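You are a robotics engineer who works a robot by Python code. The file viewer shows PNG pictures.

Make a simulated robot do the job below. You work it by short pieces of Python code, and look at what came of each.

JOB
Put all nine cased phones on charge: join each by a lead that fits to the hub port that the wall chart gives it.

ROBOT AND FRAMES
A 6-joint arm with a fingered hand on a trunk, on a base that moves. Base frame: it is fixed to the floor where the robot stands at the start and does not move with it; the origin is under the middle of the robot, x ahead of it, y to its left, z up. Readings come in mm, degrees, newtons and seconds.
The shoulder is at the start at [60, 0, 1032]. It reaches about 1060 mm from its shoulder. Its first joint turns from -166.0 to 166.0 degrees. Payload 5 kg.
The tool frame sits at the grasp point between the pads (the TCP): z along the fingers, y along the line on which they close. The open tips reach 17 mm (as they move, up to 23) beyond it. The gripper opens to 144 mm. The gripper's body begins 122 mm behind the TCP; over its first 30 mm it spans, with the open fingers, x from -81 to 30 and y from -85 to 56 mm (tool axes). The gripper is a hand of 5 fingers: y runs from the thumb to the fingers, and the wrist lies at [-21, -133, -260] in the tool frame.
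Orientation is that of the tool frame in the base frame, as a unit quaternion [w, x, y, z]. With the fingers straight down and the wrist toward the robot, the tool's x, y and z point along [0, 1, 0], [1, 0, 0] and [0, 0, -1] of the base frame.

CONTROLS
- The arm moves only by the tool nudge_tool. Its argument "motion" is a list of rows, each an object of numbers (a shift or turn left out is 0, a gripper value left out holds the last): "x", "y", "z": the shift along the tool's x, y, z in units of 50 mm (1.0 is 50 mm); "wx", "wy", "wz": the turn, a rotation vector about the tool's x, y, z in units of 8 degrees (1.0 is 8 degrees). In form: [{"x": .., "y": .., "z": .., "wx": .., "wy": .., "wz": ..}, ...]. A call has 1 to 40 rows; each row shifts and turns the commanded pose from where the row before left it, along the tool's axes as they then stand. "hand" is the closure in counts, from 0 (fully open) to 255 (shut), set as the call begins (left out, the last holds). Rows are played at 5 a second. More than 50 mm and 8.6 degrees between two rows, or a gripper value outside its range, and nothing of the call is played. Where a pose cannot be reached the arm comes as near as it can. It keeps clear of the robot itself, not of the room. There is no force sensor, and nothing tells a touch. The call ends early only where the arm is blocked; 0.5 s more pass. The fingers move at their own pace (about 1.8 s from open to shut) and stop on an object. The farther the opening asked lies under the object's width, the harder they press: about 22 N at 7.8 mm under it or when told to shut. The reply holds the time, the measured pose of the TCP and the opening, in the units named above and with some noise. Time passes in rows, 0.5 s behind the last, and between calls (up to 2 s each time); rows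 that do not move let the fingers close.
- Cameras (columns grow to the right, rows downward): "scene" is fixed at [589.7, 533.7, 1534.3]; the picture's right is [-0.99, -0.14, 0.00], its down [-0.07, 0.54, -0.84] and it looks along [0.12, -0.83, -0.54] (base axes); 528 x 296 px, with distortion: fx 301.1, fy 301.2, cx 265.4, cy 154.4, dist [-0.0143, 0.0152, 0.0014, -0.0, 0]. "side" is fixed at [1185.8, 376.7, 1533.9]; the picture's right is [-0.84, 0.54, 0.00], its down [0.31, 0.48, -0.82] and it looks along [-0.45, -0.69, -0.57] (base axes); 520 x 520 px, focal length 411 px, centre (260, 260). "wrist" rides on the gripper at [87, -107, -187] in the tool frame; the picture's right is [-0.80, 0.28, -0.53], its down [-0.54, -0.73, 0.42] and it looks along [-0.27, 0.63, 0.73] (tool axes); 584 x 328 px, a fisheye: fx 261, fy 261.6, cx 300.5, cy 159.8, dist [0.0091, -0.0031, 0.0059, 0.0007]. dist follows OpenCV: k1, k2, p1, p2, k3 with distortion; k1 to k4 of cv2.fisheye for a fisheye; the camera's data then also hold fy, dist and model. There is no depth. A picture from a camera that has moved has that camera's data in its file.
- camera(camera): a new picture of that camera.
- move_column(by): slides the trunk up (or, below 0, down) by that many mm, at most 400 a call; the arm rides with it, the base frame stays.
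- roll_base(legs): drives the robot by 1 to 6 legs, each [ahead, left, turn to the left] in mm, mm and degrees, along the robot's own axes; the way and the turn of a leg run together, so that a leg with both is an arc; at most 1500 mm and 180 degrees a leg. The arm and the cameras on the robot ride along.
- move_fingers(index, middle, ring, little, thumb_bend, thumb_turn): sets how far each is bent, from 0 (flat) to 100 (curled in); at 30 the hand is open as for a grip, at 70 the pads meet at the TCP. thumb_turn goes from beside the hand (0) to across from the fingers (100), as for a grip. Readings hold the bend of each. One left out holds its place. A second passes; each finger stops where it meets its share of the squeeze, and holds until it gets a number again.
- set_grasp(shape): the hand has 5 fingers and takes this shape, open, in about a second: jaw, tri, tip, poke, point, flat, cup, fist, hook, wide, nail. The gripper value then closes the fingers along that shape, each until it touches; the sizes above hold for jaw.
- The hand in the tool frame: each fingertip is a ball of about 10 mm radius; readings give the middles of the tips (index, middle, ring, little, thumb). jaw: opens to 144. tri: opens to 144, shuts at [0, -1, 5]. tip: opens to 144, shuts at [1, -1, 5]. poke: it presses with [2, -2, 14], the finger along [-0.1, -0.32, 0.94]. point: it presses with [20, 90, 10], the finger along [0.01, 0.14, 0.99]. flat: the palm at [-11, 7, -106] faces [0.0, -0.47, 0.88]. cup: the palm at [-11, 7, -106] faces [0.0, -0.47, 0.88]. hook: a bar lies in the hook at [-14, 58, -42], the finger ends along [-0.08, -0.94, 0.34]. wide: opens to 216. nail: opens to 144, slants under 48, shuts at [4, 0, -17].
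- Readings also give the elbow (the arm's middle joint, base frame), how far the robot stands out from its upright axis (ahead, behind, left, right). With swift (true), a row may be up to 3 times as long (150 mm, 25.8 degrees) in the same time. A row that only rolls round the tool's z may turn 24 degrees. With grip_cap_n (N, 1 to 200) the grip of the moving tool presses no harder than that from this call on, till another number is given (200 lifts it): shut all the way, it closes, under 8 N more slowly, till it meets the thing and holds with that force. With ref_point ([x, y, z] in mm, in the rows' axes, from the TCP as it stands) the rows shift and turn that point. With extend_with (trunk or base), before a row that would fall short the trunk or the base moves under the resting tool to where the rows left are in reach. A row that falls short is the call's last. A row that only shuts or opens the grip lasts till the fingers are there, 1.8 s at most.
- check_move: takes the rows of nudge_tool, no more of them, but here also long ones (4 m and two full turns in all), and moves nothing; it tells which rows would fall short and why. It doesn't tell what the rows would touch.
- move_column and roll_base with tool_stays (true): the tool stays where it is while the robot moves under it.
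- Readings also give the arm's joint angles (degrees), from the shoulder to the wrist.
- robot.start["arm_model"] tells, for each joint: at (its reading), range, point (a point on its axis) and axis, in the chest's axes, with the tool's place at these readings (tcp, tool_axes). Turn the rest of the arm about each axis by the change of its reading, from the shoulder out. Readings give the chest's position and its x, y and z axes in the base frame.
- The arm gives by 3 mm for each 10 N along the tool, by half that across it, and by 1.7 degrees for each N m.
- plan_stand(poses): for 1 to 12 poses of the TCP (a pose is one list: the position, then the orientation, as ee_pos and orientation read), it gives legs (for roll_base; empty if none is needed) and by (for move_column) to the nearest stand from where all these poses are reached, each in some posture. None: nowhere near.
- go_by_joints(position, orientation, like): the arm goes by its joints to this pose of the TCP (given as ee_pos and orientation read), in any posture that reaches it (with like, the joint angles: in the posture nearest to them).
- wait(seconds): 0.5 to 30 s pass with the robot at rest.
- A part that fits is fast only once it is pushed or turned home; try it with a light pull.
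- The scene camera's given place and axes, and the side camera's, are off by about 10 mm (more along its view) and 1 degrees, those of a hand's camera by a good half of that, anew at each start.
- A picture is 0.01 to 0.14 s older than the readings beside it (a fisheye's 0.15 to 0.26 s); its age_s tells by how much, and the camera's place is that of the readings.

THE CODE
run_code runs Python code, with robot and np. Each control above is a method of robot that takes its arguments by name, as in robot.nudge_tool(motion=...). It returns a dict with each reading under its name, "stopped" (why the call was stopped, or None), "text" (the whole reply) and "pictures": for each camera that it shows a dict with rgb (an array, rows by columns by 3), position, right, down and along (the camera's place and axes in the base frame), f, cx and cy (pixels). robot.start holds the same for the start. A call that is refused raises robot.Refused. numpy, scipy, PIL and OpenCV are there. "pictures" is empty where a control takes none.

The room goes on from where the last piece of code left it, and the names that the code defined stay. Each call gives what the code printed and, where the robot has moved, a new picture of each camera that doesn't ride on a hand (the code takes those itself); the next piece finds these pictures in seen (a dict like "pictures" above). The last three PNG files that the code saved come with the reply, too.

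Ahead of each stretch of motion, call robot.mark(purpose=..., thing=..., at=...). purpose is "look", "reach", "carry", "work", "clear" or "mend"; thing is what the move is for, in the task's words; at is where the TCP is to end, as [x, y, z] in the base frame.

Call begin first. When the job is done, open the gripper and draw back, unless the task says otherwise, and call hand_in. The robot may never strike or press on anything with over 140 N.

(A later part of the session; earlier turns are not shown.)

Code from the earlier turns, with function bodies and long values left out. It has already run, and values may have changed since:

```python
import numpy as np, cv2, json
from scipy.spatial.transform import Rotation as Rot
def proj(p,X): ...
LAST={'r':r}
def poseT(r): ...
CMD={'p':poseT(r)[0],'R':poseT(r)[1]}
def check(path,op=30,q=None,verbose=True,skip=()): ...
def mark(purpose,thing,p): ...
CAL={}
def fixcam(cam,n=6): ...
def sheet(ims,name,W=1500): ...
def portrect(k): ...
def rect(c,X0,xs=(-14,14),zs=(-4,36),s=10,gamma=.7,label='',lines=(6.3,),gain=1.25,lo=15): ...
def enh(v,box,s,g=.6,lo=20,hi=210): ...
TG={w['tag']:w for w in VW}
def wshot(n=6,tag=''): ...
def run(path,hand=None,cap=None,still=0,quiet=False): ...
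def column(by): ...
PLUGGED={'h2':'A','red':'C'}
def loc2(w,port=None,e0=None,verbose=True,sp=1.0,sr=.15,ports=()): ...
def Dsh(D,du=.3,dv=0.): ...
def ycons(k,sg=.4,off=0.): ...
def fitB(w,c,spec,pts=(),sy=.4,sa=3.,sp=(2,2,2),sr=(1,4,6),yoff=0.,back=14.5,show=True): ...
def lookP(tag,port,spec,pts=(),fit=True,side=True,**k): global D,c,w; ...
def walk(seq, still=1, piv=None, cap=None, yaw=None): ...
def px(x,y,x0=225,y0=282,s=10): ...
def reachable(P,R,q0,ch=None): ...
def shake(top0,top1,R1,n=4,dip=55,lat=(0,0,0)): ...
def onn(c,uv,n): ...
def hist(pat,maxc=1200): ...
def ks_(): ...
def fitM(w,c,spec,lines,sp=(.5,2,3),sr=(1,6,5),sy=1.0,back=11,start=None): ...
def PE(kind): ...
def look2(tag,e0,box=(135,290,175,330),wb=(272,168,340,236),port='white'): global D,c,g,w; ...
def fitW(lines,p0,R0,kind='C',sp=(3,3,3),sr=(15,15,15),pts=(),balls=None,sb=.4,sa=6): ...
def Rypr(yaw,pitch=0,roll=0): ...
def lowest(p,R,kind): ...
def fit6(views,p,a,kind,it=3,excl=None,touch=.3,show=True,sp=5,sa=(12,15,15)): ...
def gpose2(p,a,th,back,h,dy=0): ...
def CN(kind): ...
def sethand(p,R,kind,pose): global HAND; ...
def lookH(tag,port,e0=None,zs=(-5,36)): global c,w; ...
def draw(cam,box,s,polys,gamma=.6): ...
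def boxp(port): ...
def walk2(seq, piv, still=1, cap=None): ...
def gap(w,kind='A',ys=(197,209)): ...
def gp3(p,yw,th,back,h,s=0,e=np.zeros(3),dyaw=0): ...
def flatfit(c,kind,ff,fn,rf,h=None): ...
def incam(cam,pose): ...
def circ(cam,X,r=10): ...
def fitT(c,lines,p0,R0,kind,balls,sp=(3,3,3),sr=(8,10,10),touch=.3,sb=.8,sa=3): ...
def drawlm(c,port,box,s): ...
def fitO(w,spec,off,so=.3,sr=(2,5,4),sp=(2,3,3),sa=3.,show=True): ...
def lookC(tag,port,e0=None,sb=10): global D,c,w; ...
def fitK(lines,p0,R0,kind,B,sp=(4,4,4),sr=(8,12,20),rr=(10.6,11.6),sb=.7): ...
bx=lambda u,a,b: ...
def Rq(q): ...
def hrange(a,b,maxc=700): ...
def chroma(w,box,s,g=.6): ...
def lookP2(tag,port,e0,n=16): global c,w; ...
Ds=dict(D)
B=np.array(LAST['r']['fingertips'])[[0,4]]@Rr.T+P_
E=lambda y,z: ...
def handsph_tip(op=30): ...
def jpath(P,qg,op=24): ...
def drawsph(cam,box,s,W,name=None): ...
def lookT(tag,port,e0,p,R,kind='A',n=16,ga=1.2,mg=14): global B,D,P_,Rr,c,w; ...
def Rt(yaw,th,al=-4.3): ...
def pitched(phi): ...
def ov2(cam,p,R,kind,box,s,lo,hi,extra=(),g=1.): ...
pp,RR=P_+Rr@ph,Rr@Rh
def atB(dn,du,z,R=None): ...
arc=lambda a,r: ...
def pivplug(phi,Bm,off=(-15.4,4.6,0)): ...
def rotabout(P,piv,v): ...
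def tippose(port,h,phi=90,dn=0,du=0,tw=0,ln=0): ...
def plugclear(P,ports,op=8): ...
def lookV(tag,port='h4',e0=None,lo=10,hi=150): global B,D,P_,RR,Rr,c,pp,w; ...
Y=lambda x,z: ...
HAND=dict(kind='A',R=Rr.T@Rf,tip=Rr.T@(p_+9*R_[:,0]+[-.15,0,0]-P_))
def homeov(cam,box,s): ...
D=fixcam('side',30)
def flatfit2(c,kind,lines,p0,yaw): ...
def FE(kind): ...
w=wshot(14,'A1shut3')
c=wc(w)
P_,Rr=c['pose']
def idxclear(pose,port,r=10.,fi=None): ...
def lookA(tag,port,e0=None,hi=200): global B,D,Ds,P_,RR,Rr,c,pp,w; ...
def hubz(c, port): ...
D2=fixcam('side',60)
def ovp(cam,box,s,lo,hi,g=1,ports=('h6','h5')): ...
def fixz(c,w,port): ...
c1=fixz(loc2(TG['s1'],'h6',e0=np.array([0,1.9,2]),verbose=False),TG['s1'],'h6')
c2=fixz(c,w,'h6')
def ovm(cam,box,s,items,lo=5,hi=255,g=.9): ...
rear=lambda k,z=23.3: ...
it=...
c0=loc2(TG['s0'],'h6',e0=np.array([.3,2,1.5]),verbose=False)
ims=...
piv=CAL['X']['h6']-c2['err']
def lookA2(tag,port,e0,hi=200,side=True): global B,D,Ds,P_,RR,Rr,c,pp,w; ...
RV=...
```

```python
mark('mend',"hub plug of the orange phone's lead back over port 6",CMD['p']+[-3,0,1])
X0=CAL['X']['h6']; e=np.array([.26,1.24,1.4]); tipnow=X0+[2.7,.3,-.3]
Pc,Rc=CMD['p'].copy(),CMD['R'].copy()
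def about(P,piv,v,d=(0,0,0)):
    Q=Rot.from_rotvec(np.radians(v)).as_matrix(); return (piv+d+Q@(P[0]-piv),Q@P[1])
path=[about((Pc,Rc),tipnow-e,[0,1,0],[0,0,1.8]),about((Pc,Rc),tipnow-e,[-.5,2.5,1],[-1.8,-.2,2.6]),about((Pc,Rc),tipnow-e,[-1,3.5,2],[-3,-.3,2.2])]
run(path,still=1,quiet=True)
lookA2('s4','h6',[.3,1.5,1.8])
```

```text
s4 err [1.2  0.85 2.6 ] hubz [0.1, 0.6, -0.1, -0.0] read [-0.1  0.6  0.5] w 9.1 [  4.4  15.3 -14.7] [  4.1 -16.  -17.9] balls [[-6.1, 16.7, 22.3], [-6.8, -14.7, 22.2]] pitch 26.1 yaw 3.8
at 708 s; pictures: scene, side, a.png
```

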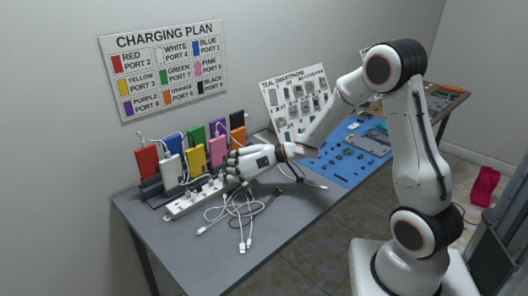

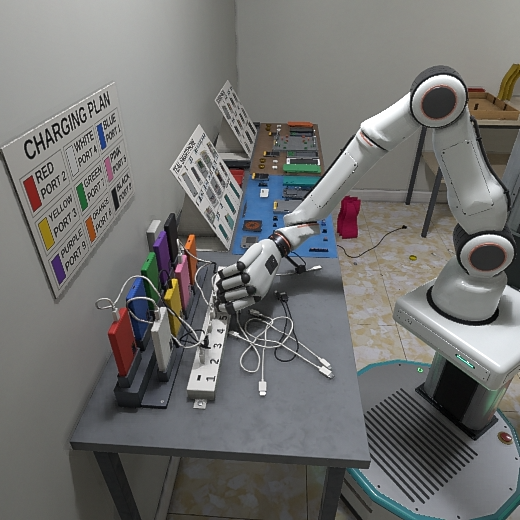

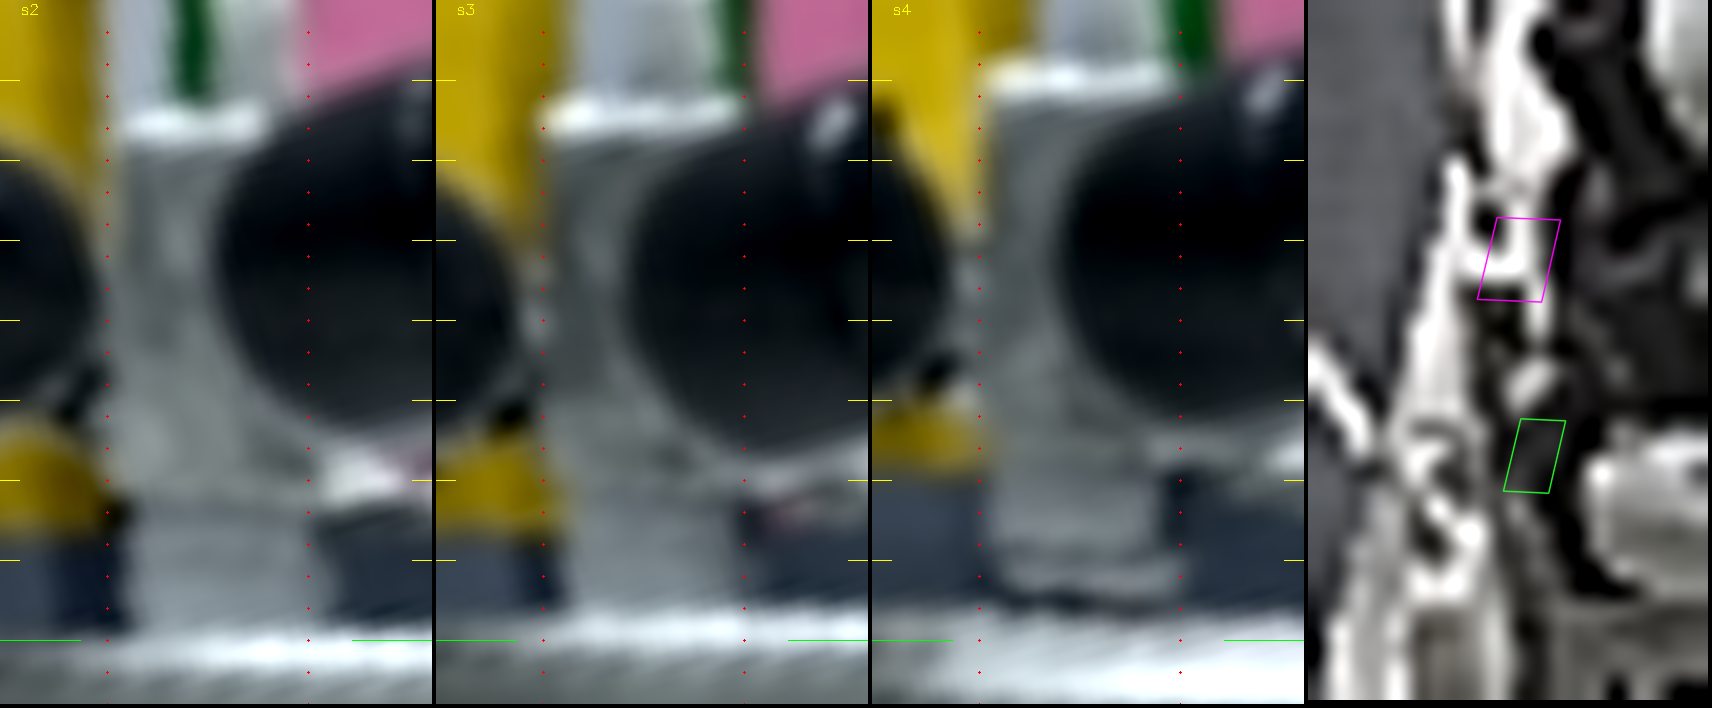

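```python
c4=c
def camof(t,port,e0):
    PL=dict(PLUGGED); PLUGGED.pop(port,None); cc=loc2(TG[t],port,e0=np.array(e0,float),verbose=False); PLUGGED.update(PL); return cc
L=[(camof('h5f','h5',[-2,1.5,-2]),'h5','h5f'),(camof('h5e','h5',[-2,1.5,-2]),'h5','h5e'),(camof('h5g','h5',[-2,1.5,-1]),'h5','h5g'),(c0,'h6','s0'),(c1,'h6','s1'),(c2,'h6','s2'),(c4,'h6','s4')]
ims=[]
for cc,k,t in L:
    los=CAL['X'][k]-cc['position']; Rr_=cc['pose'][1]
    ims.append(rect(cc,CAL['X'][k],zs=(-2,22),xs=(-11,10),s=22,gain=2.4,lo=35,gamma=.9,label='%s los %.0f yaw %.0f'%(t,np.degrees(np.arctan2(los[1],los[0])),np.degrees(np.arctan2(-Rr_[0,1],Rr_[1,1])))))
sheet(ims,'a.png',1900)
```

```text
at 708 s; pictures: a.png
```

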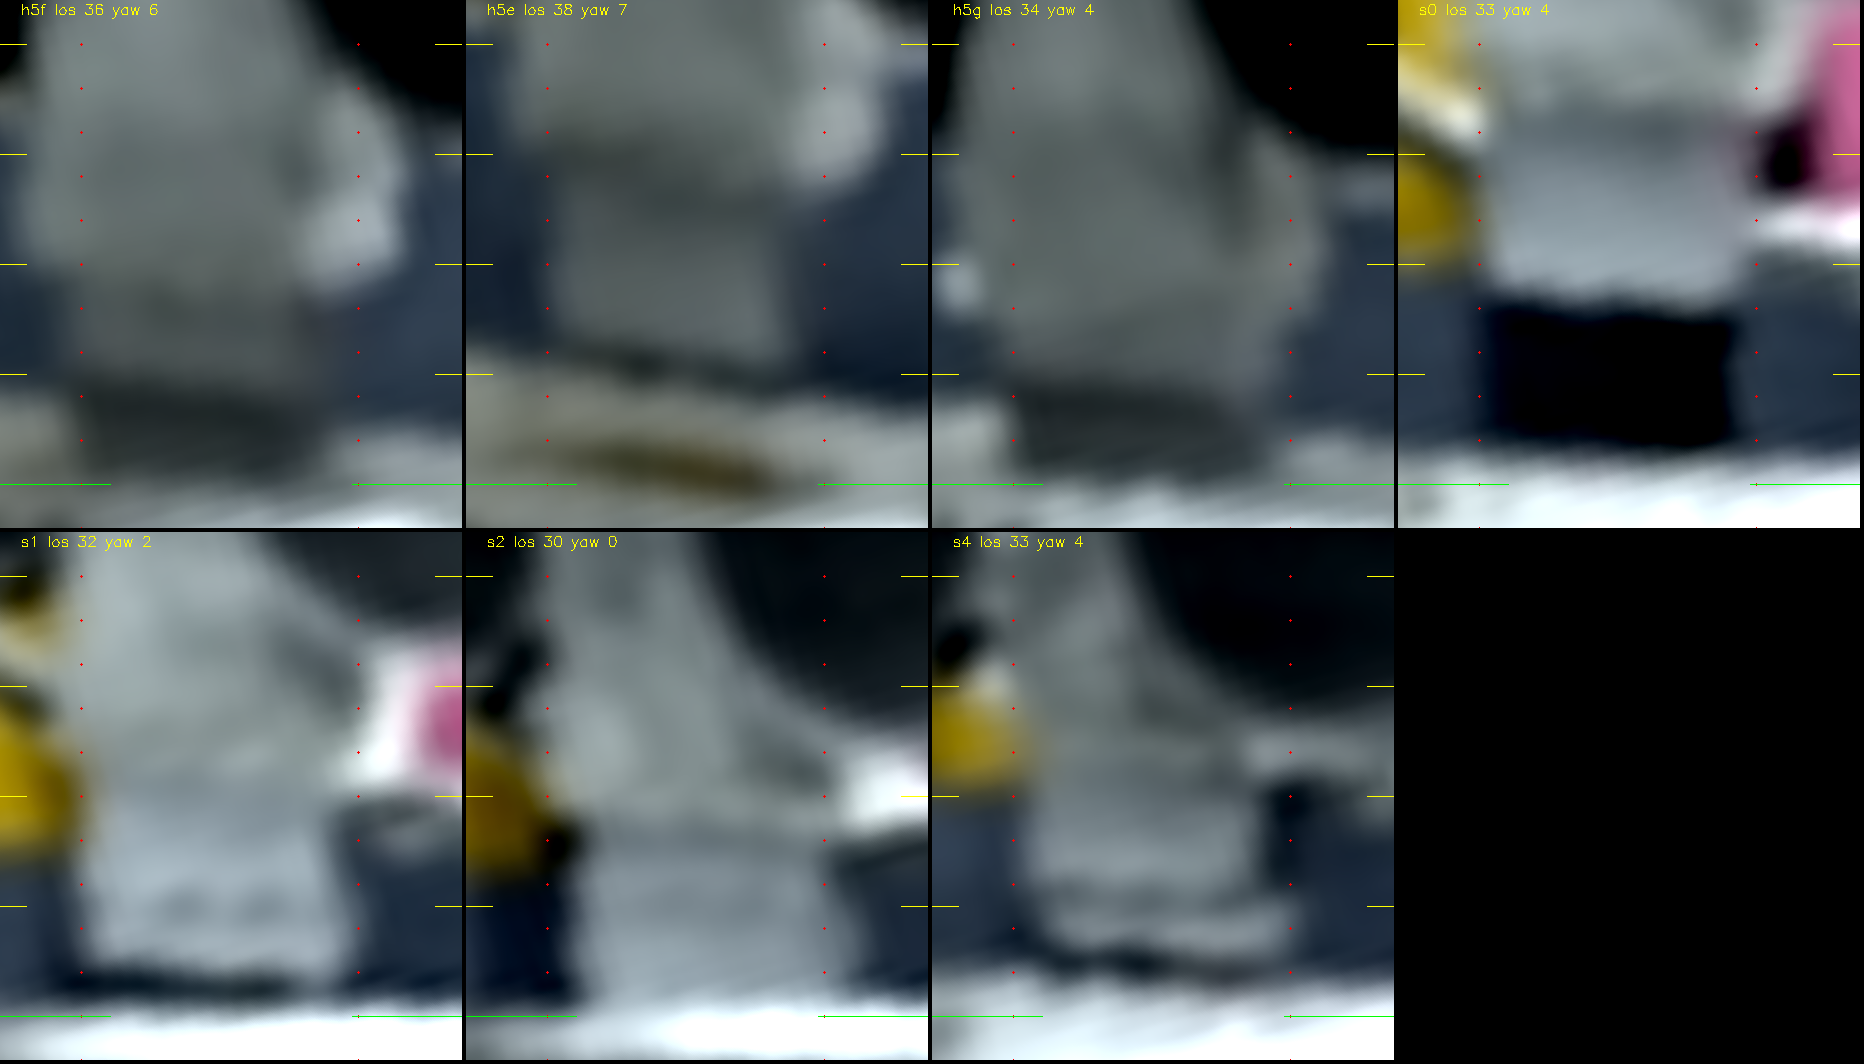

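```python
mark('work',"hub plug of the orange phone's lead into port 6",CMD['p']+[-1.4,0,-6])
piv=X0-c['err']
walk([(-1.0,0,0,-1.3,0),(-2.2,-1,0,-1.5,0),(-3.0,-3.5,0,-1.5,0),(-3.7,-1,0,-1.4,0),(-4.4,2.5,0,-1.3,0),(-4.9,-1,0,-1.3,0)],piv=piv,still=1,cap=12)
lookA2('s5','h6',[.8,1.,2.5]); print(idxclear(c['pose'],'h5',fi=LAST['r']['fingertips'][0]))
```

```text
s5 err [0.67 1.23 1.98] hubz [0.4, 0.1, -0.3, -0.1] read [-0.6  0.1  0.5] w 8.2 [  3.5  13.6 -15.7] [  4.7 -17.  -16.9] balls [[-8.2, 15.3, 18.0], [-8.1, -15.2, 15.7]] pitch 26.2 yaw 3.1
(1.7, 5.5)
at 710 s; pictures: scene, side, a.png
```

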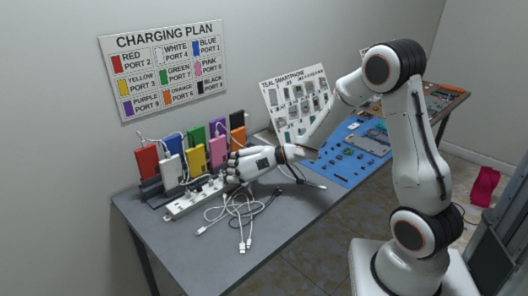

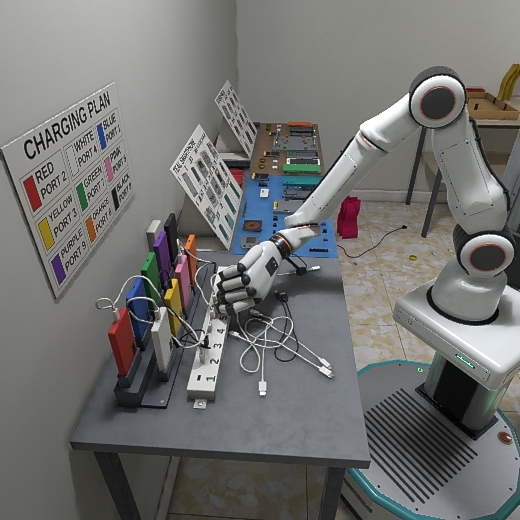

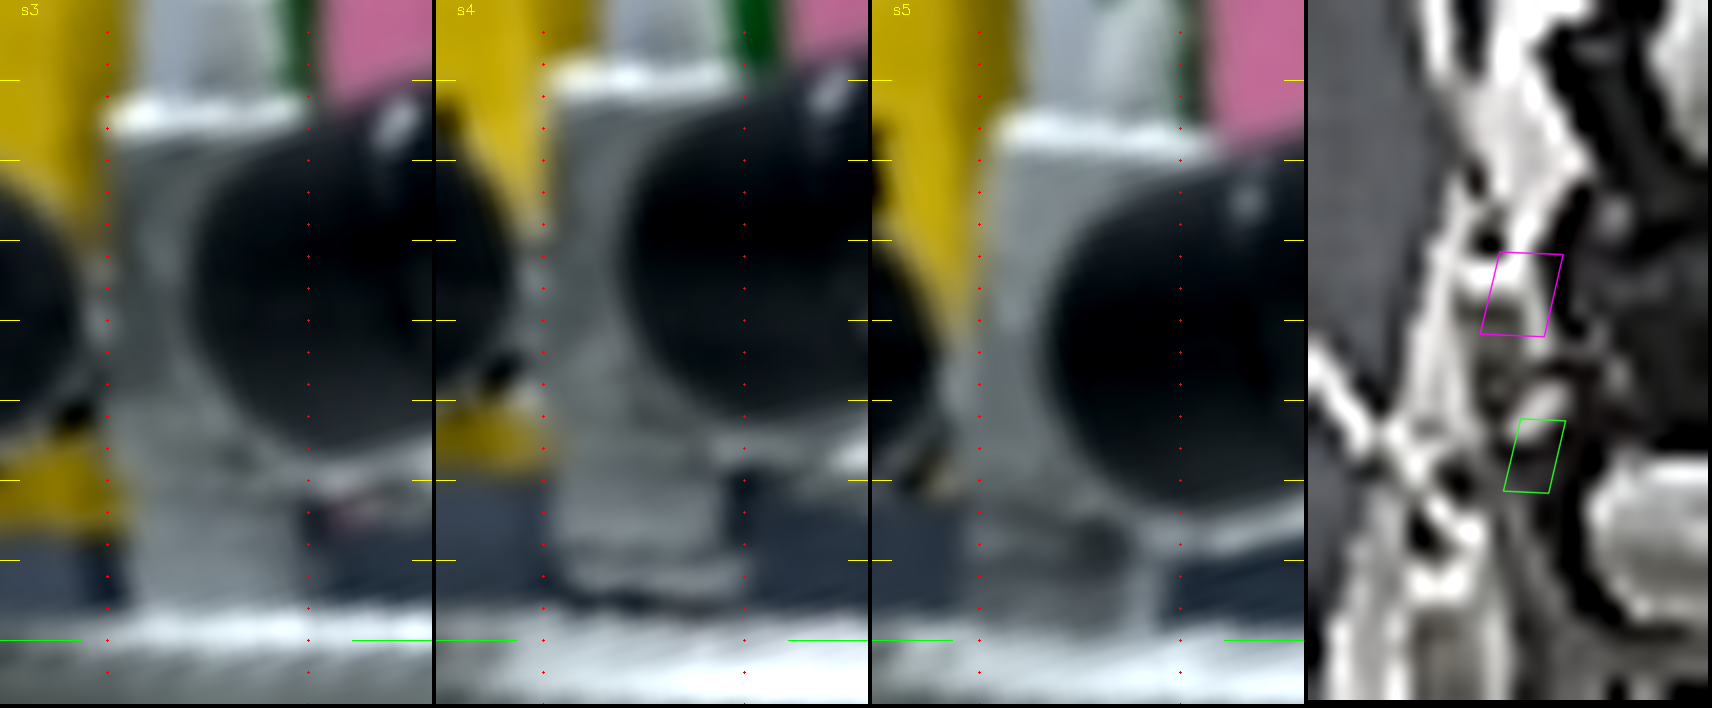

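```python
piv=X0+[0,0,17]-c['err']
P=about((CMD['p'],CMD['R']),piv,[-5,0,0],[-.8,0,-2]); print(idxclear((P[0]+c['err'],P[1]),'h5',fi=LAST['r']['fingertips'][0]),check([P],verbose=False)[1])
walk([(.2,0,-2.5,-.3,-.2),(-.2,2,-4.5,-.6,-.3),(-.9,-1,-5,-.8,-.2),(-1.6,3,-5,-.9,0),(-2.1,0,-5,-1,0)],piv=piv,still=0,cap=9)
lookA2('s6','h6',[.8,1.,2.]); print(idxclear(c['pose'],'h5',fi=LAST['r']['fingertips'][0]))
```

```text
(2.1, 5.9) {'table': (25.4, 76, 0), 'wall': (213.3, 11, 0), 'hub': (-0.7, 14, 0), 'front': (65.3, 11, 0), 'back': (123.3, 11, 0), 'rack': (56.3, 11, 0), 'sign': (203.9, 14, 0), 'sock': (212.9, 14, 0), 'plate': (42.6, 11, 0)}
s6 err [0.18 1.73 0.9 ] hubz [0.2, 0.2, -1.8, -0.2] read [-0.9  1.1 -0.5] w 8.7 [  4.8  14.6 -15.4] [  3.9 -15.6 -17.6] balls [[-10.0, 16.8, 12.0], [-10.0, -13.4, 14.7]] pitch 26.0 yaw 3.1
(2.8, 6.6)
at 711 s; pictures: scene, side, a.png
```

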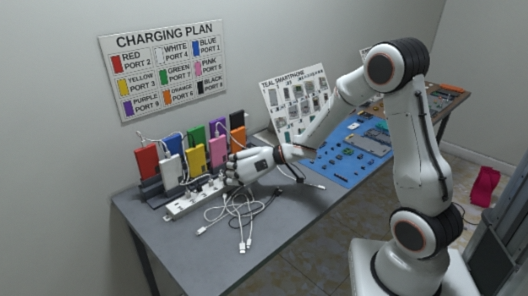

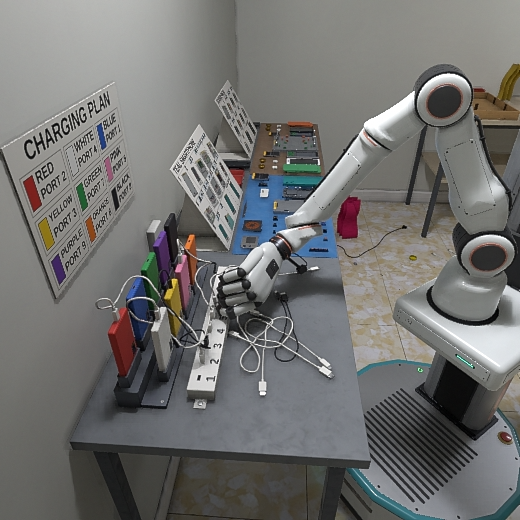

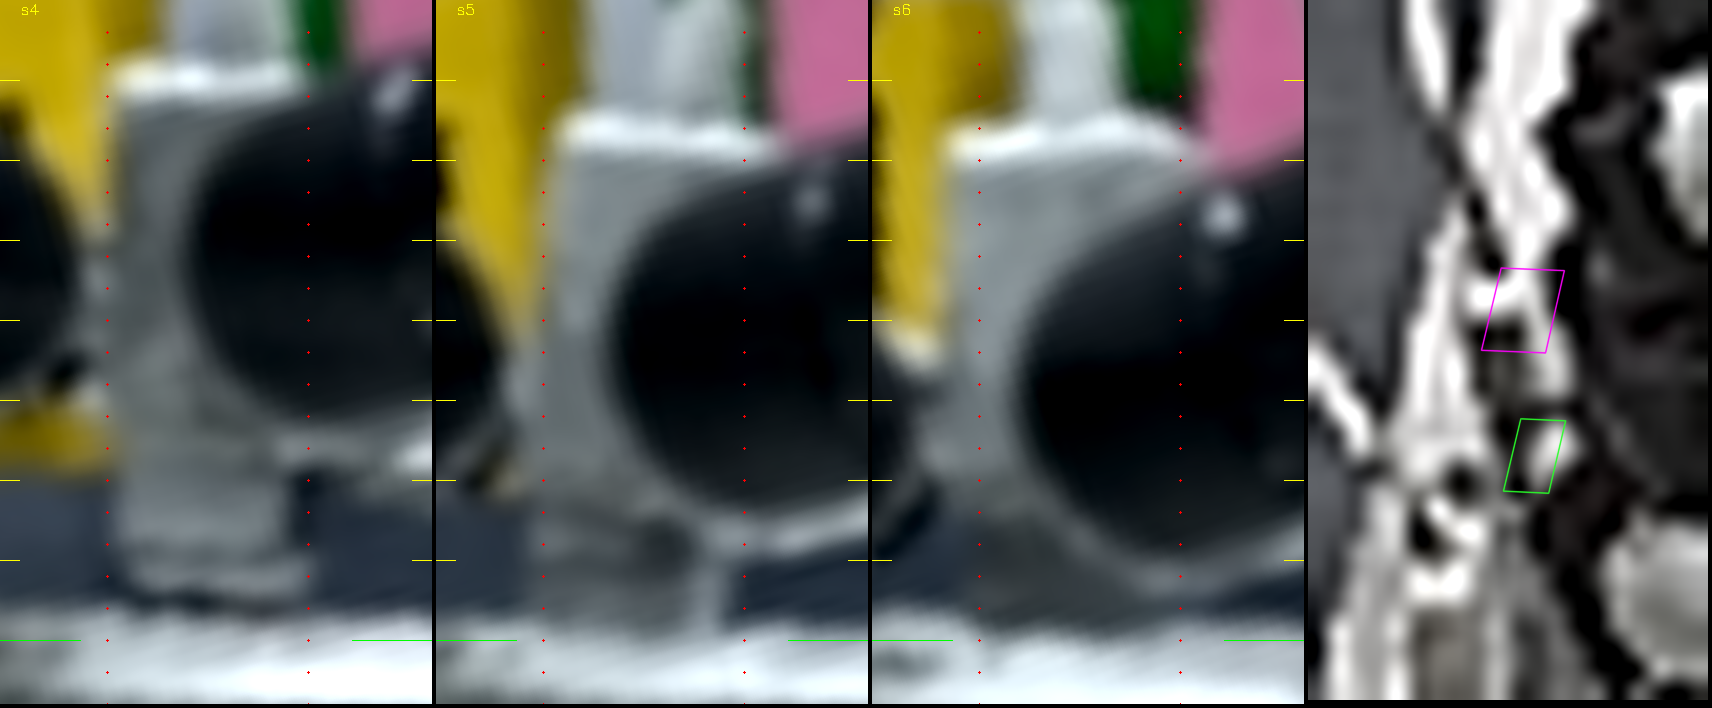

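```python
S=fixcam('scene',12)
sheet([enh(D,(170,230,340,340),8,g=.75,lo=10,hi=230)],'a.png',1900); sheet([enh(S,(190,125,340,215),9,g=.75,lo=10,hi=215)],'b.png',1900)
sheet([enh(c,(200,100,584,328),4,g=.75,lo=10,hi=230)],'c.png',1900)
```

```text
at 711 s; pictures: a.png, b.png, c.png
```

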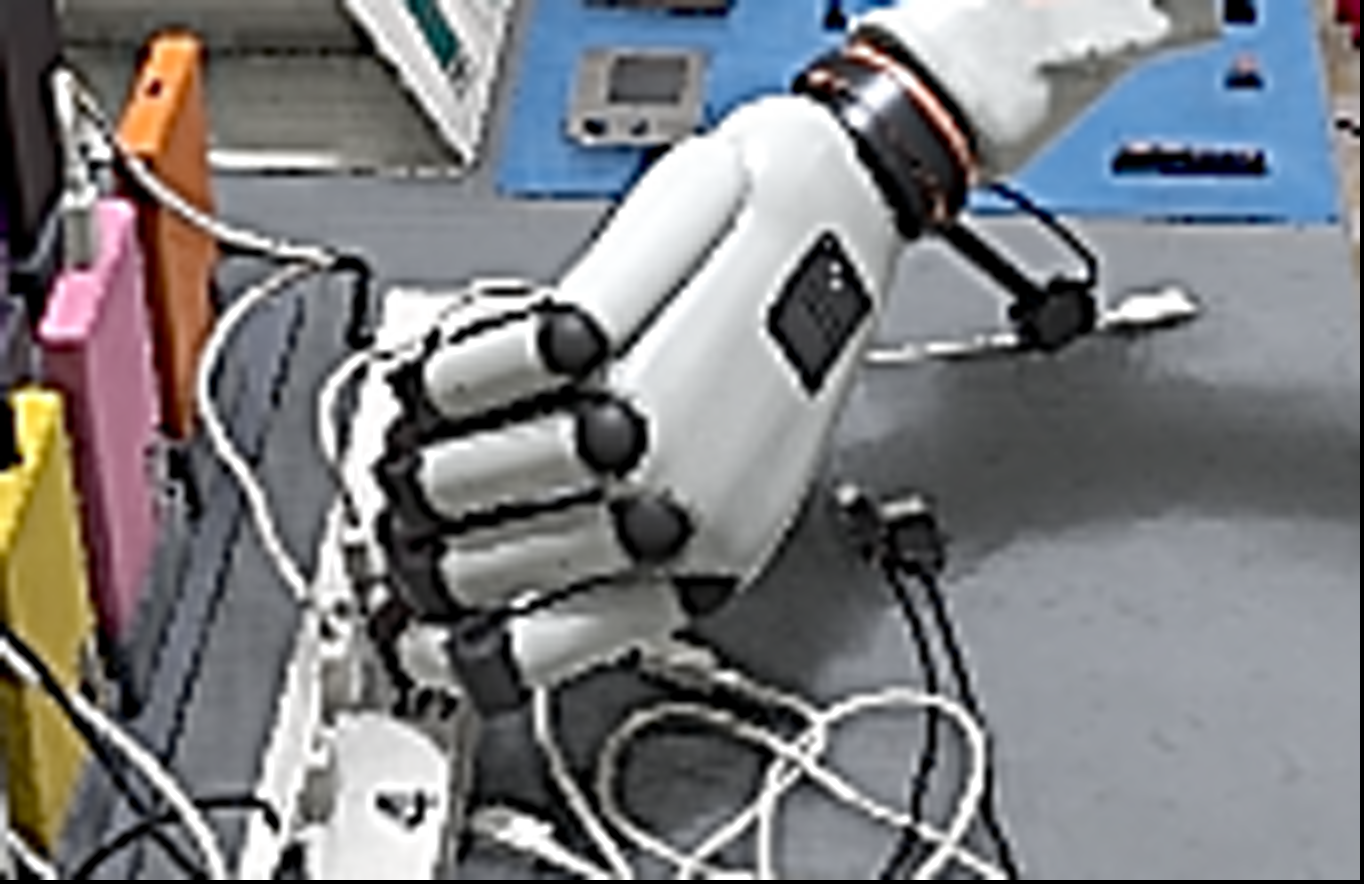

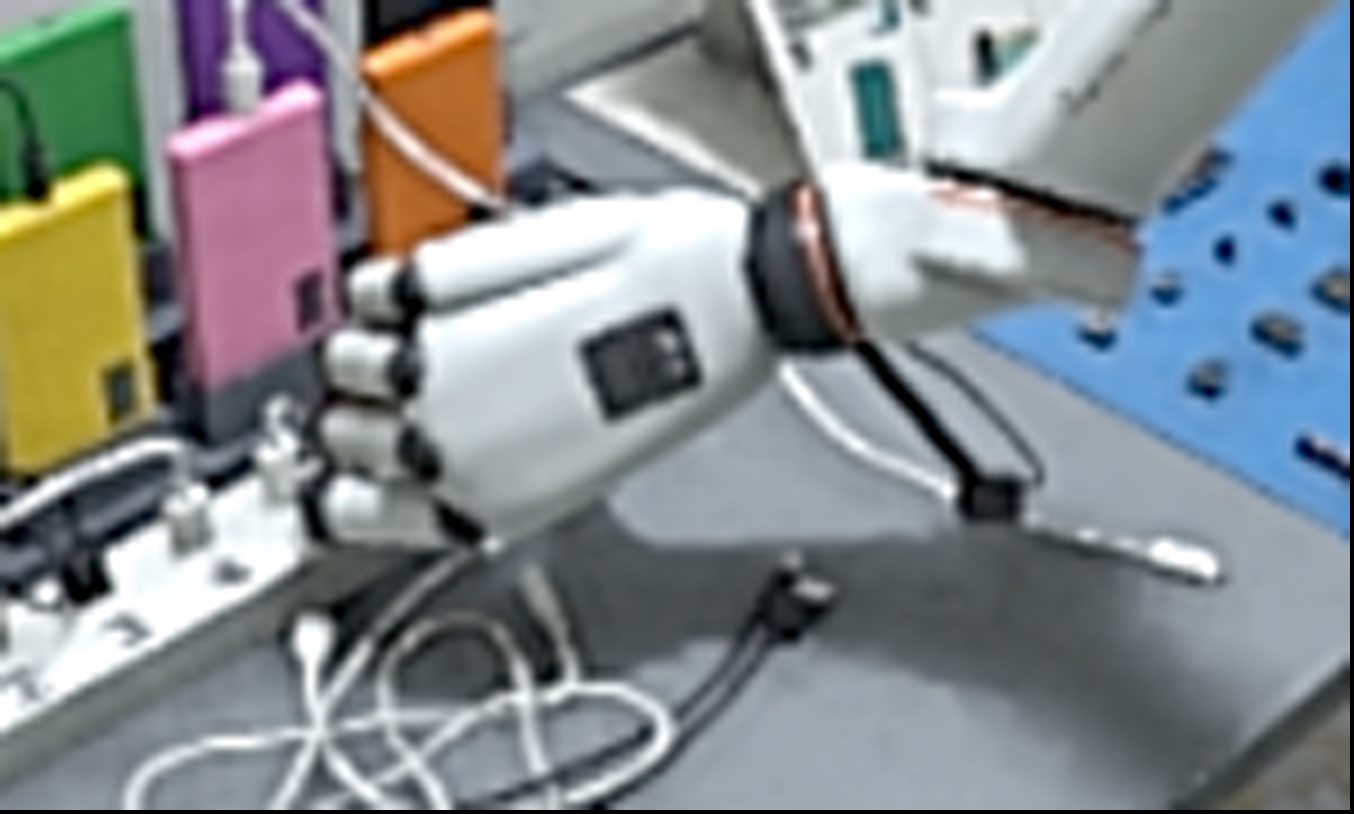

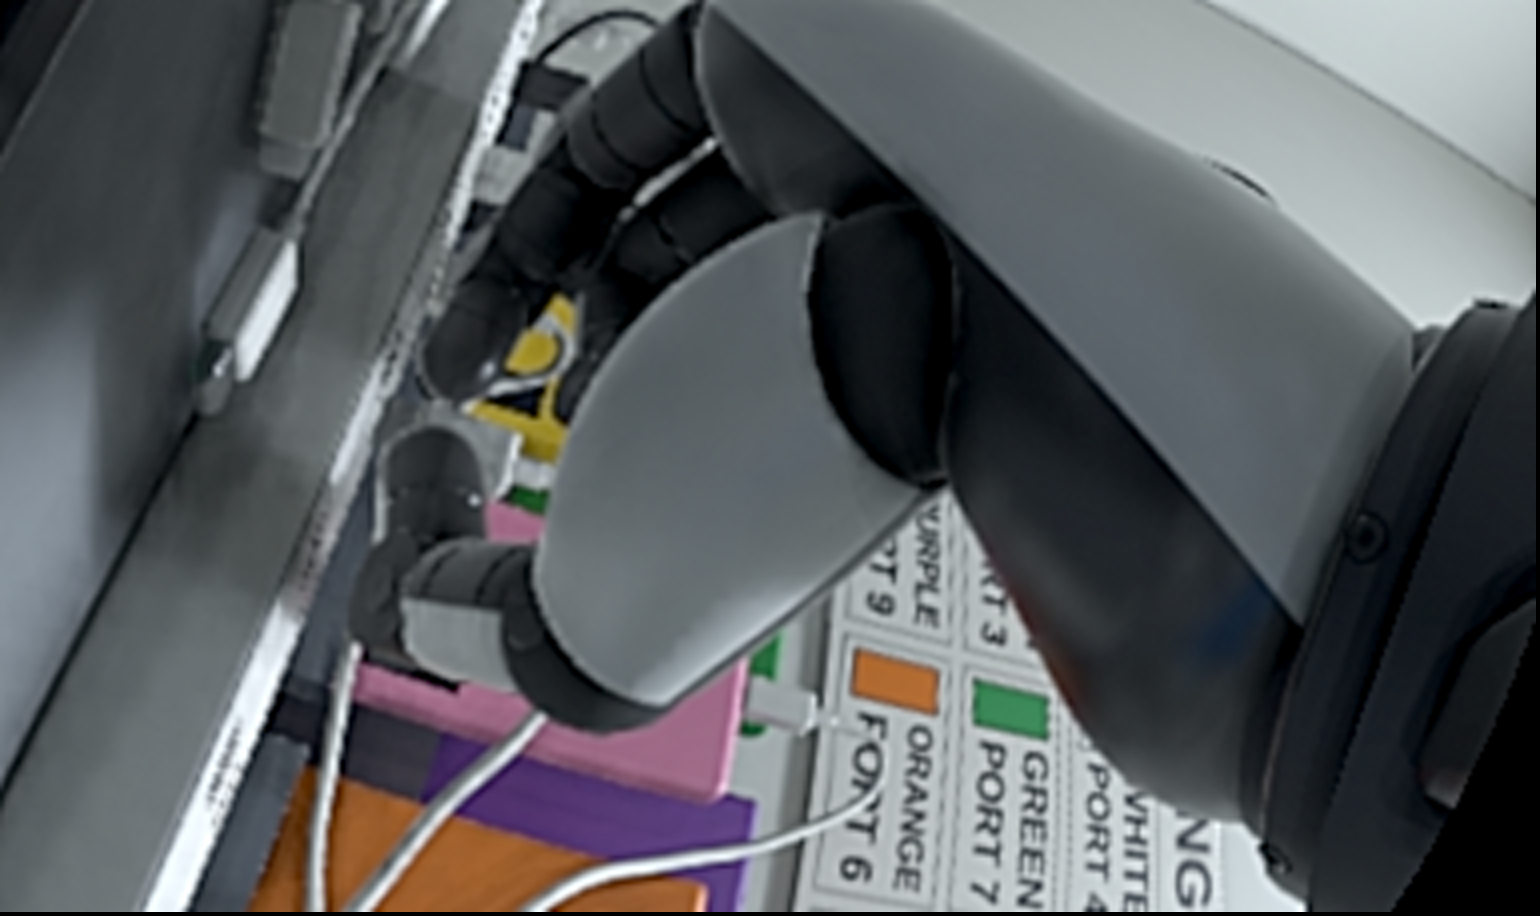

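```python
r=LAST['r']; print({k:v for k,v in r.items() if k not in('pictures','text')})
print(r['text'])
hist('move_fingers',maxc=700)
f=np.array(r['fingertips']); print((f@Rr.T+P_-X0).round(1))
```

```text
{'stopped': None, 't': 711.1, 'ee_pos': [844.8, -327.5, 880.6], 'orientation': [0.501, 0.243, 0.814, -0.167], 'gripper_width': 8.7, 'shape': 'nail', 'bend': [74.0, 99.0, 100.0, 100.0, 53.0, 100.0], 'fingertips': [[4.8, 14.6, -15.4], [-12.2, -3.6, -79.1], [-34.8, -6.5, -90.0], [-51.9, -8.3, -97.9], [3.9, -15.6, -17.6]], 'joint angles': [47.8, 21.3, 0.0, 126.8, -53.1, -61.5, -26.0], 'elbow': [422.4, -123.7, 1348.9], "joints allow a turn about the tool's z of": [260.0, -70.0], 'trunk travel left (down, up)': [-441.0, 149.0], 'robot x, y, heading': [250.0, -2.5, -0.2], 'stands out': [616.0, 319.0, 319.0, 371.0], 'chest position': [249.8, -0.9, 1031.1], 'chest axes': [[1.0, -0.003, -0.0006], [0.003, 1.0, 0.0005], [0.0006, -0.0005, 1.0]]}
t: 711.1
ee_pos: [844.8, -327.5, 880.6]
orientation: [0.501, 0.243, 0.814, -0.167]
gripper_width: 8.7
shape: nail
bend: [74.0, 99.0, 100.0, 100.0, 53.0, 100.0]
fingertips: [[4.8, 14.6, -15.4], [-12.2, -3.6, -79.1], [-34.8, -6.5, -90.0], [-51.9, -8.3, -97.9], [3.9, -15.6, -17.6]]
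joint angles: [47.8, 21.3, 0.0, 126.8, -53.1, -61.5, -26.0]
elbow: [422.4, -123.7, 1348.9]
joints allow a turn about the tool's z of: [260.0, -70.0]
trunk travel left (down, up): [-441.0, 149.0]
robot x, y, heading: [250.0, -2.5, -0.2]
stands out: [616.0, 319.0, 319.0, 371.0]
chest position: [249.8, -0.9, 1031.1]
chest axes: [[1.0, -0.003, -0.0006], [0.003, 1.0, 0.0005], [0.0006, -0.0005, 1.0]]
##### code535
r=LAST['r']; print({k:v for k,v in r.items() if k not in('pictures','text')})
print(r['text'])
hist('move_fingers',maxc=700)
f=np.array(r['fingertips']); print((f@Rr.T+P_-X0).round(1))
[[-10.   16.8  12. ]
 [-58.8  -2.8  55.7]
 [-58.6  -5.   80.9]
 [-58.1  -6.2  99.8]
 [-10.  -13.4  14.7]]
at 711 s; pictures: none, as the robot has not moved
```

```python
piv=X0+[0,0,6]-c['err']
walk([(1.0,0,1,.3,-.2),(1.3,-1,2,1.2,-.3),(.8,-2.5,2.5,1.8,-.3),(0,0,2.5,1.8,-.3),(-.7,2.5,2.5,1.7,-.3),(-1.2,-1.5,2.5,1.6,-.3)],piv=piv,still=0)
lookA2('s7','h6',[.5,1.5,1.5]); print(c['position'].round(1),idxclear(c['pose'],'h5',fi=LAST['r']['fingertips'][0]))
```

```text
s7 err [0.26 2.23 1.87] hubz [-0.0, -0.0, -0.6, 0.2] read [-0.2  2.   0.8] w 8.3 [  5.2  14.1 -14.6] [  2.5 -15.8 -18.3] balls [[-7.3, 16.5, 11.8], [-8.6, -13.5, 15.5]] pitch 26.1 yaw 1.5
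[663.7 131.  881.7] (-0.0, 3.6)
at 713 s; pictures: scene, side, a.png
```

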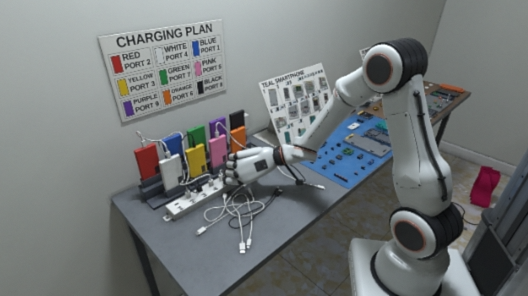

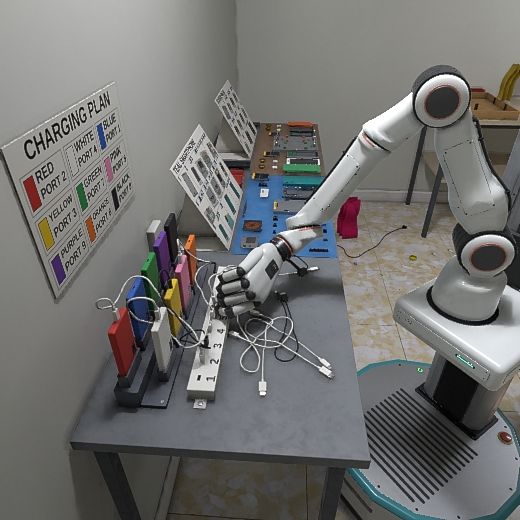

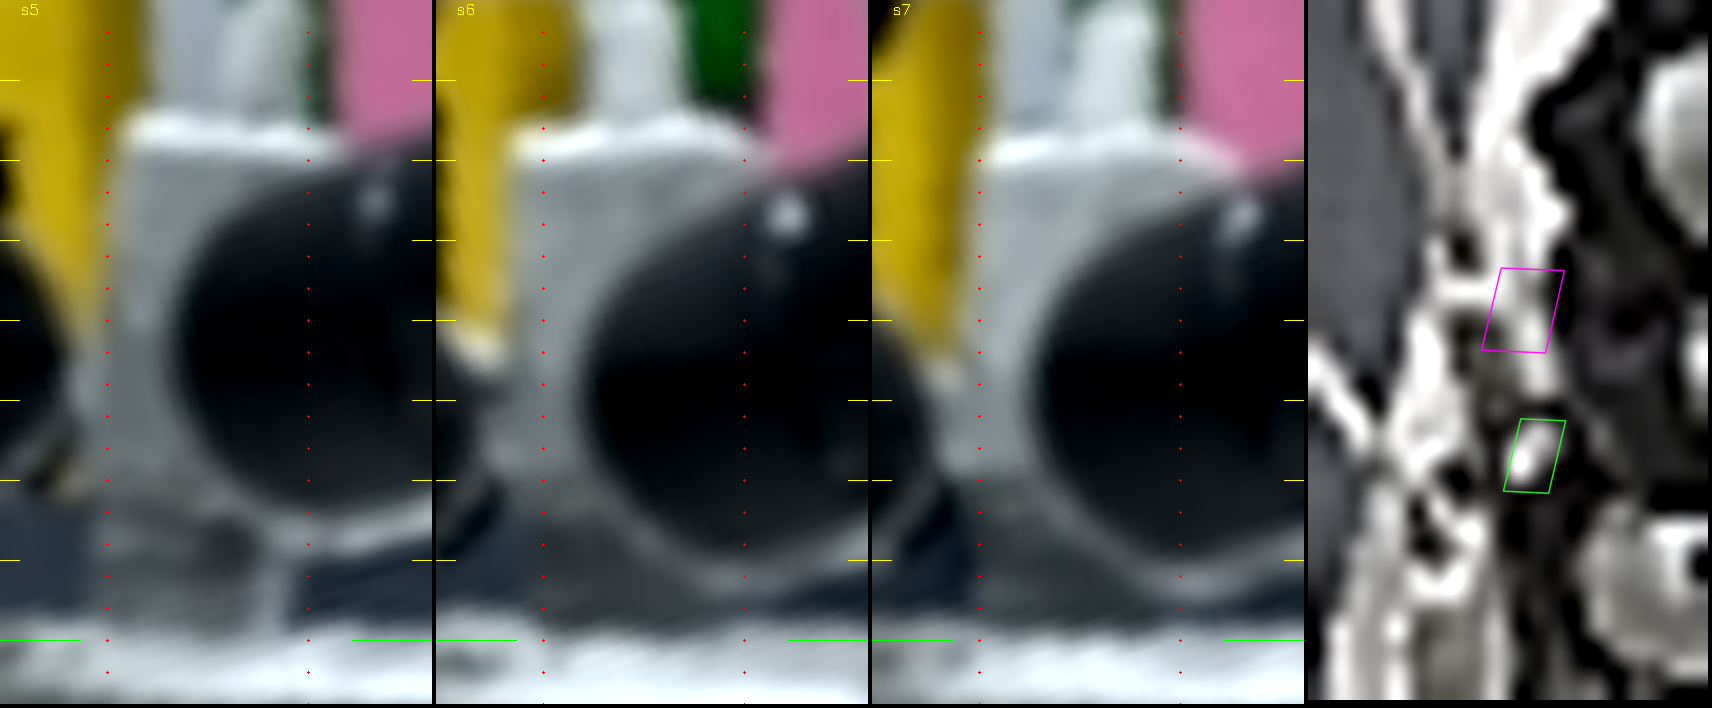

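```python
piv=X0+[0,0,10]-c['err']
walk([(-.3,1,.5,-.8,0),(-.8,4,1,-1.2,0),(-1.4,0,1.5,-1.3,0),(-2.0,5,1.5,-1.3,0),(-2.6,1,1.5,-1.3,0),(-3.1,5,1.5,-1.3,0),(-3.5,2,1.5,-1.3,0)],piv=piv,still=0,cap=16)
lookA2('s8','h6',[.5,1.5,2.5]); print(c['position'].round(1),idxclear(c['pose'],'h5',fi=LAST['r']['fingertips'][0]))
```

```text
s8 err [-0.72  2.28  3.86] hubz [-5.0, 0.2, -0.2, 0.2] read [-1.2  0.2  1.3] w 7.5 [  3.8  14.  -14.6] [  2.5 -15.8 -18.3] balls [[-9.6, 16.1, 12.0], [-10.4, -13.9, 13.7]] pitch 26.2 yaw 3.8
[666.2 123.3 877.4] (3.1, 7.0)
at 715 s; pictures: scene, side, a.png
```

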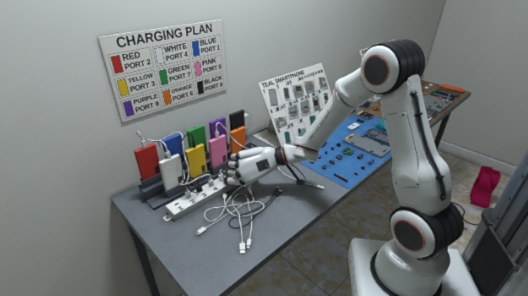

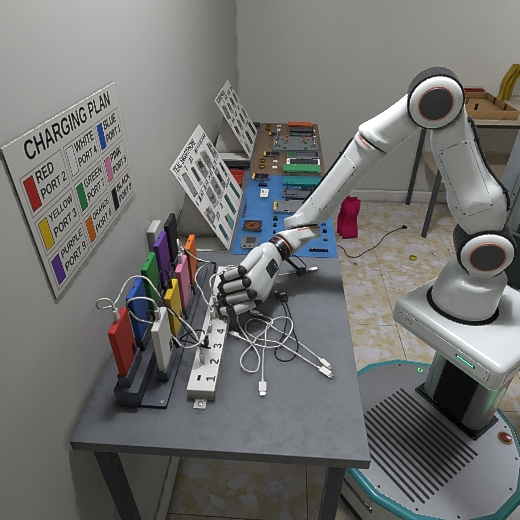

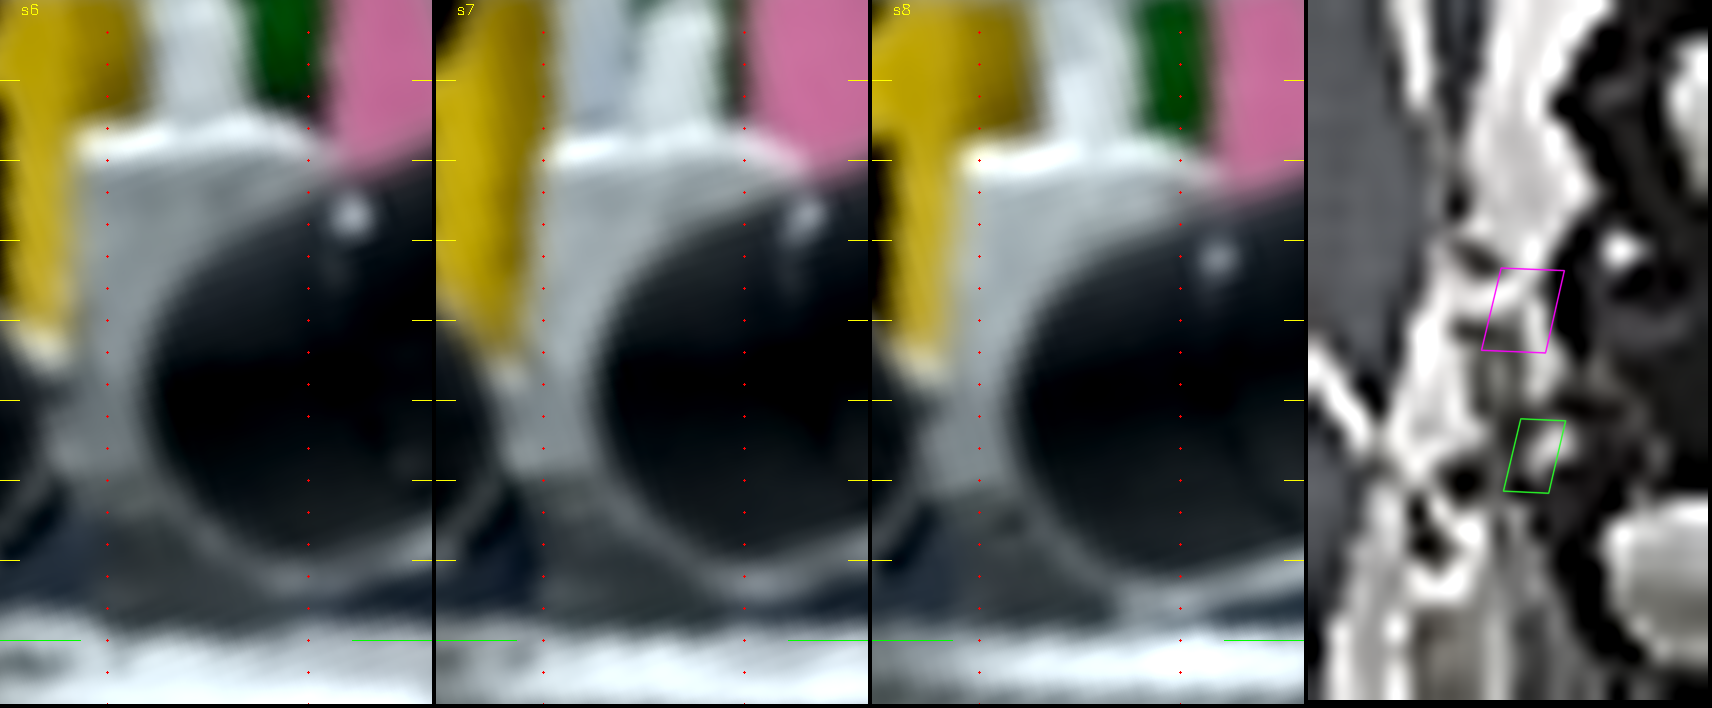

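```python
piv=X0+[0,0,10]-c['err']
walk([(-.2,-2,0,-.7,-.6),(-.6,-4,0,-1.1,-.9),(-1.0,0,0,-1.2,-1),(-1.5,3,0,-1.3,-1),(-1.9,-1,0,-1.3,-1),(-2.2,-4,0,-1.3,-1),(-2.5,0,0,-1.3,-1)],piv=piv,still=0)
lookA2('s9','h6',[-.7,2,4.5]); print(c['position'].round(1),idxclear(c['pose'],'h5',fi=LAST['r']['fingertips'][0]))
```

```text
s9 err [0.86 1.73 3.5 ] hubz [0.4, 5.7, -0.3, -0.0] read [-0.4  0.6  2. ] w 7.7 [  3.2  14.2 -15.6] [  2.6 -16.3 -18.4] balls [[-9.9, 14.7, 10.1], [-10.3, -15.9, 10.7]] pitch 25.9 yaw 3.5
[665.9 122.7 873.6] (3.7, 7.6)
at 716 s; pictures: scene, side, a.png
```

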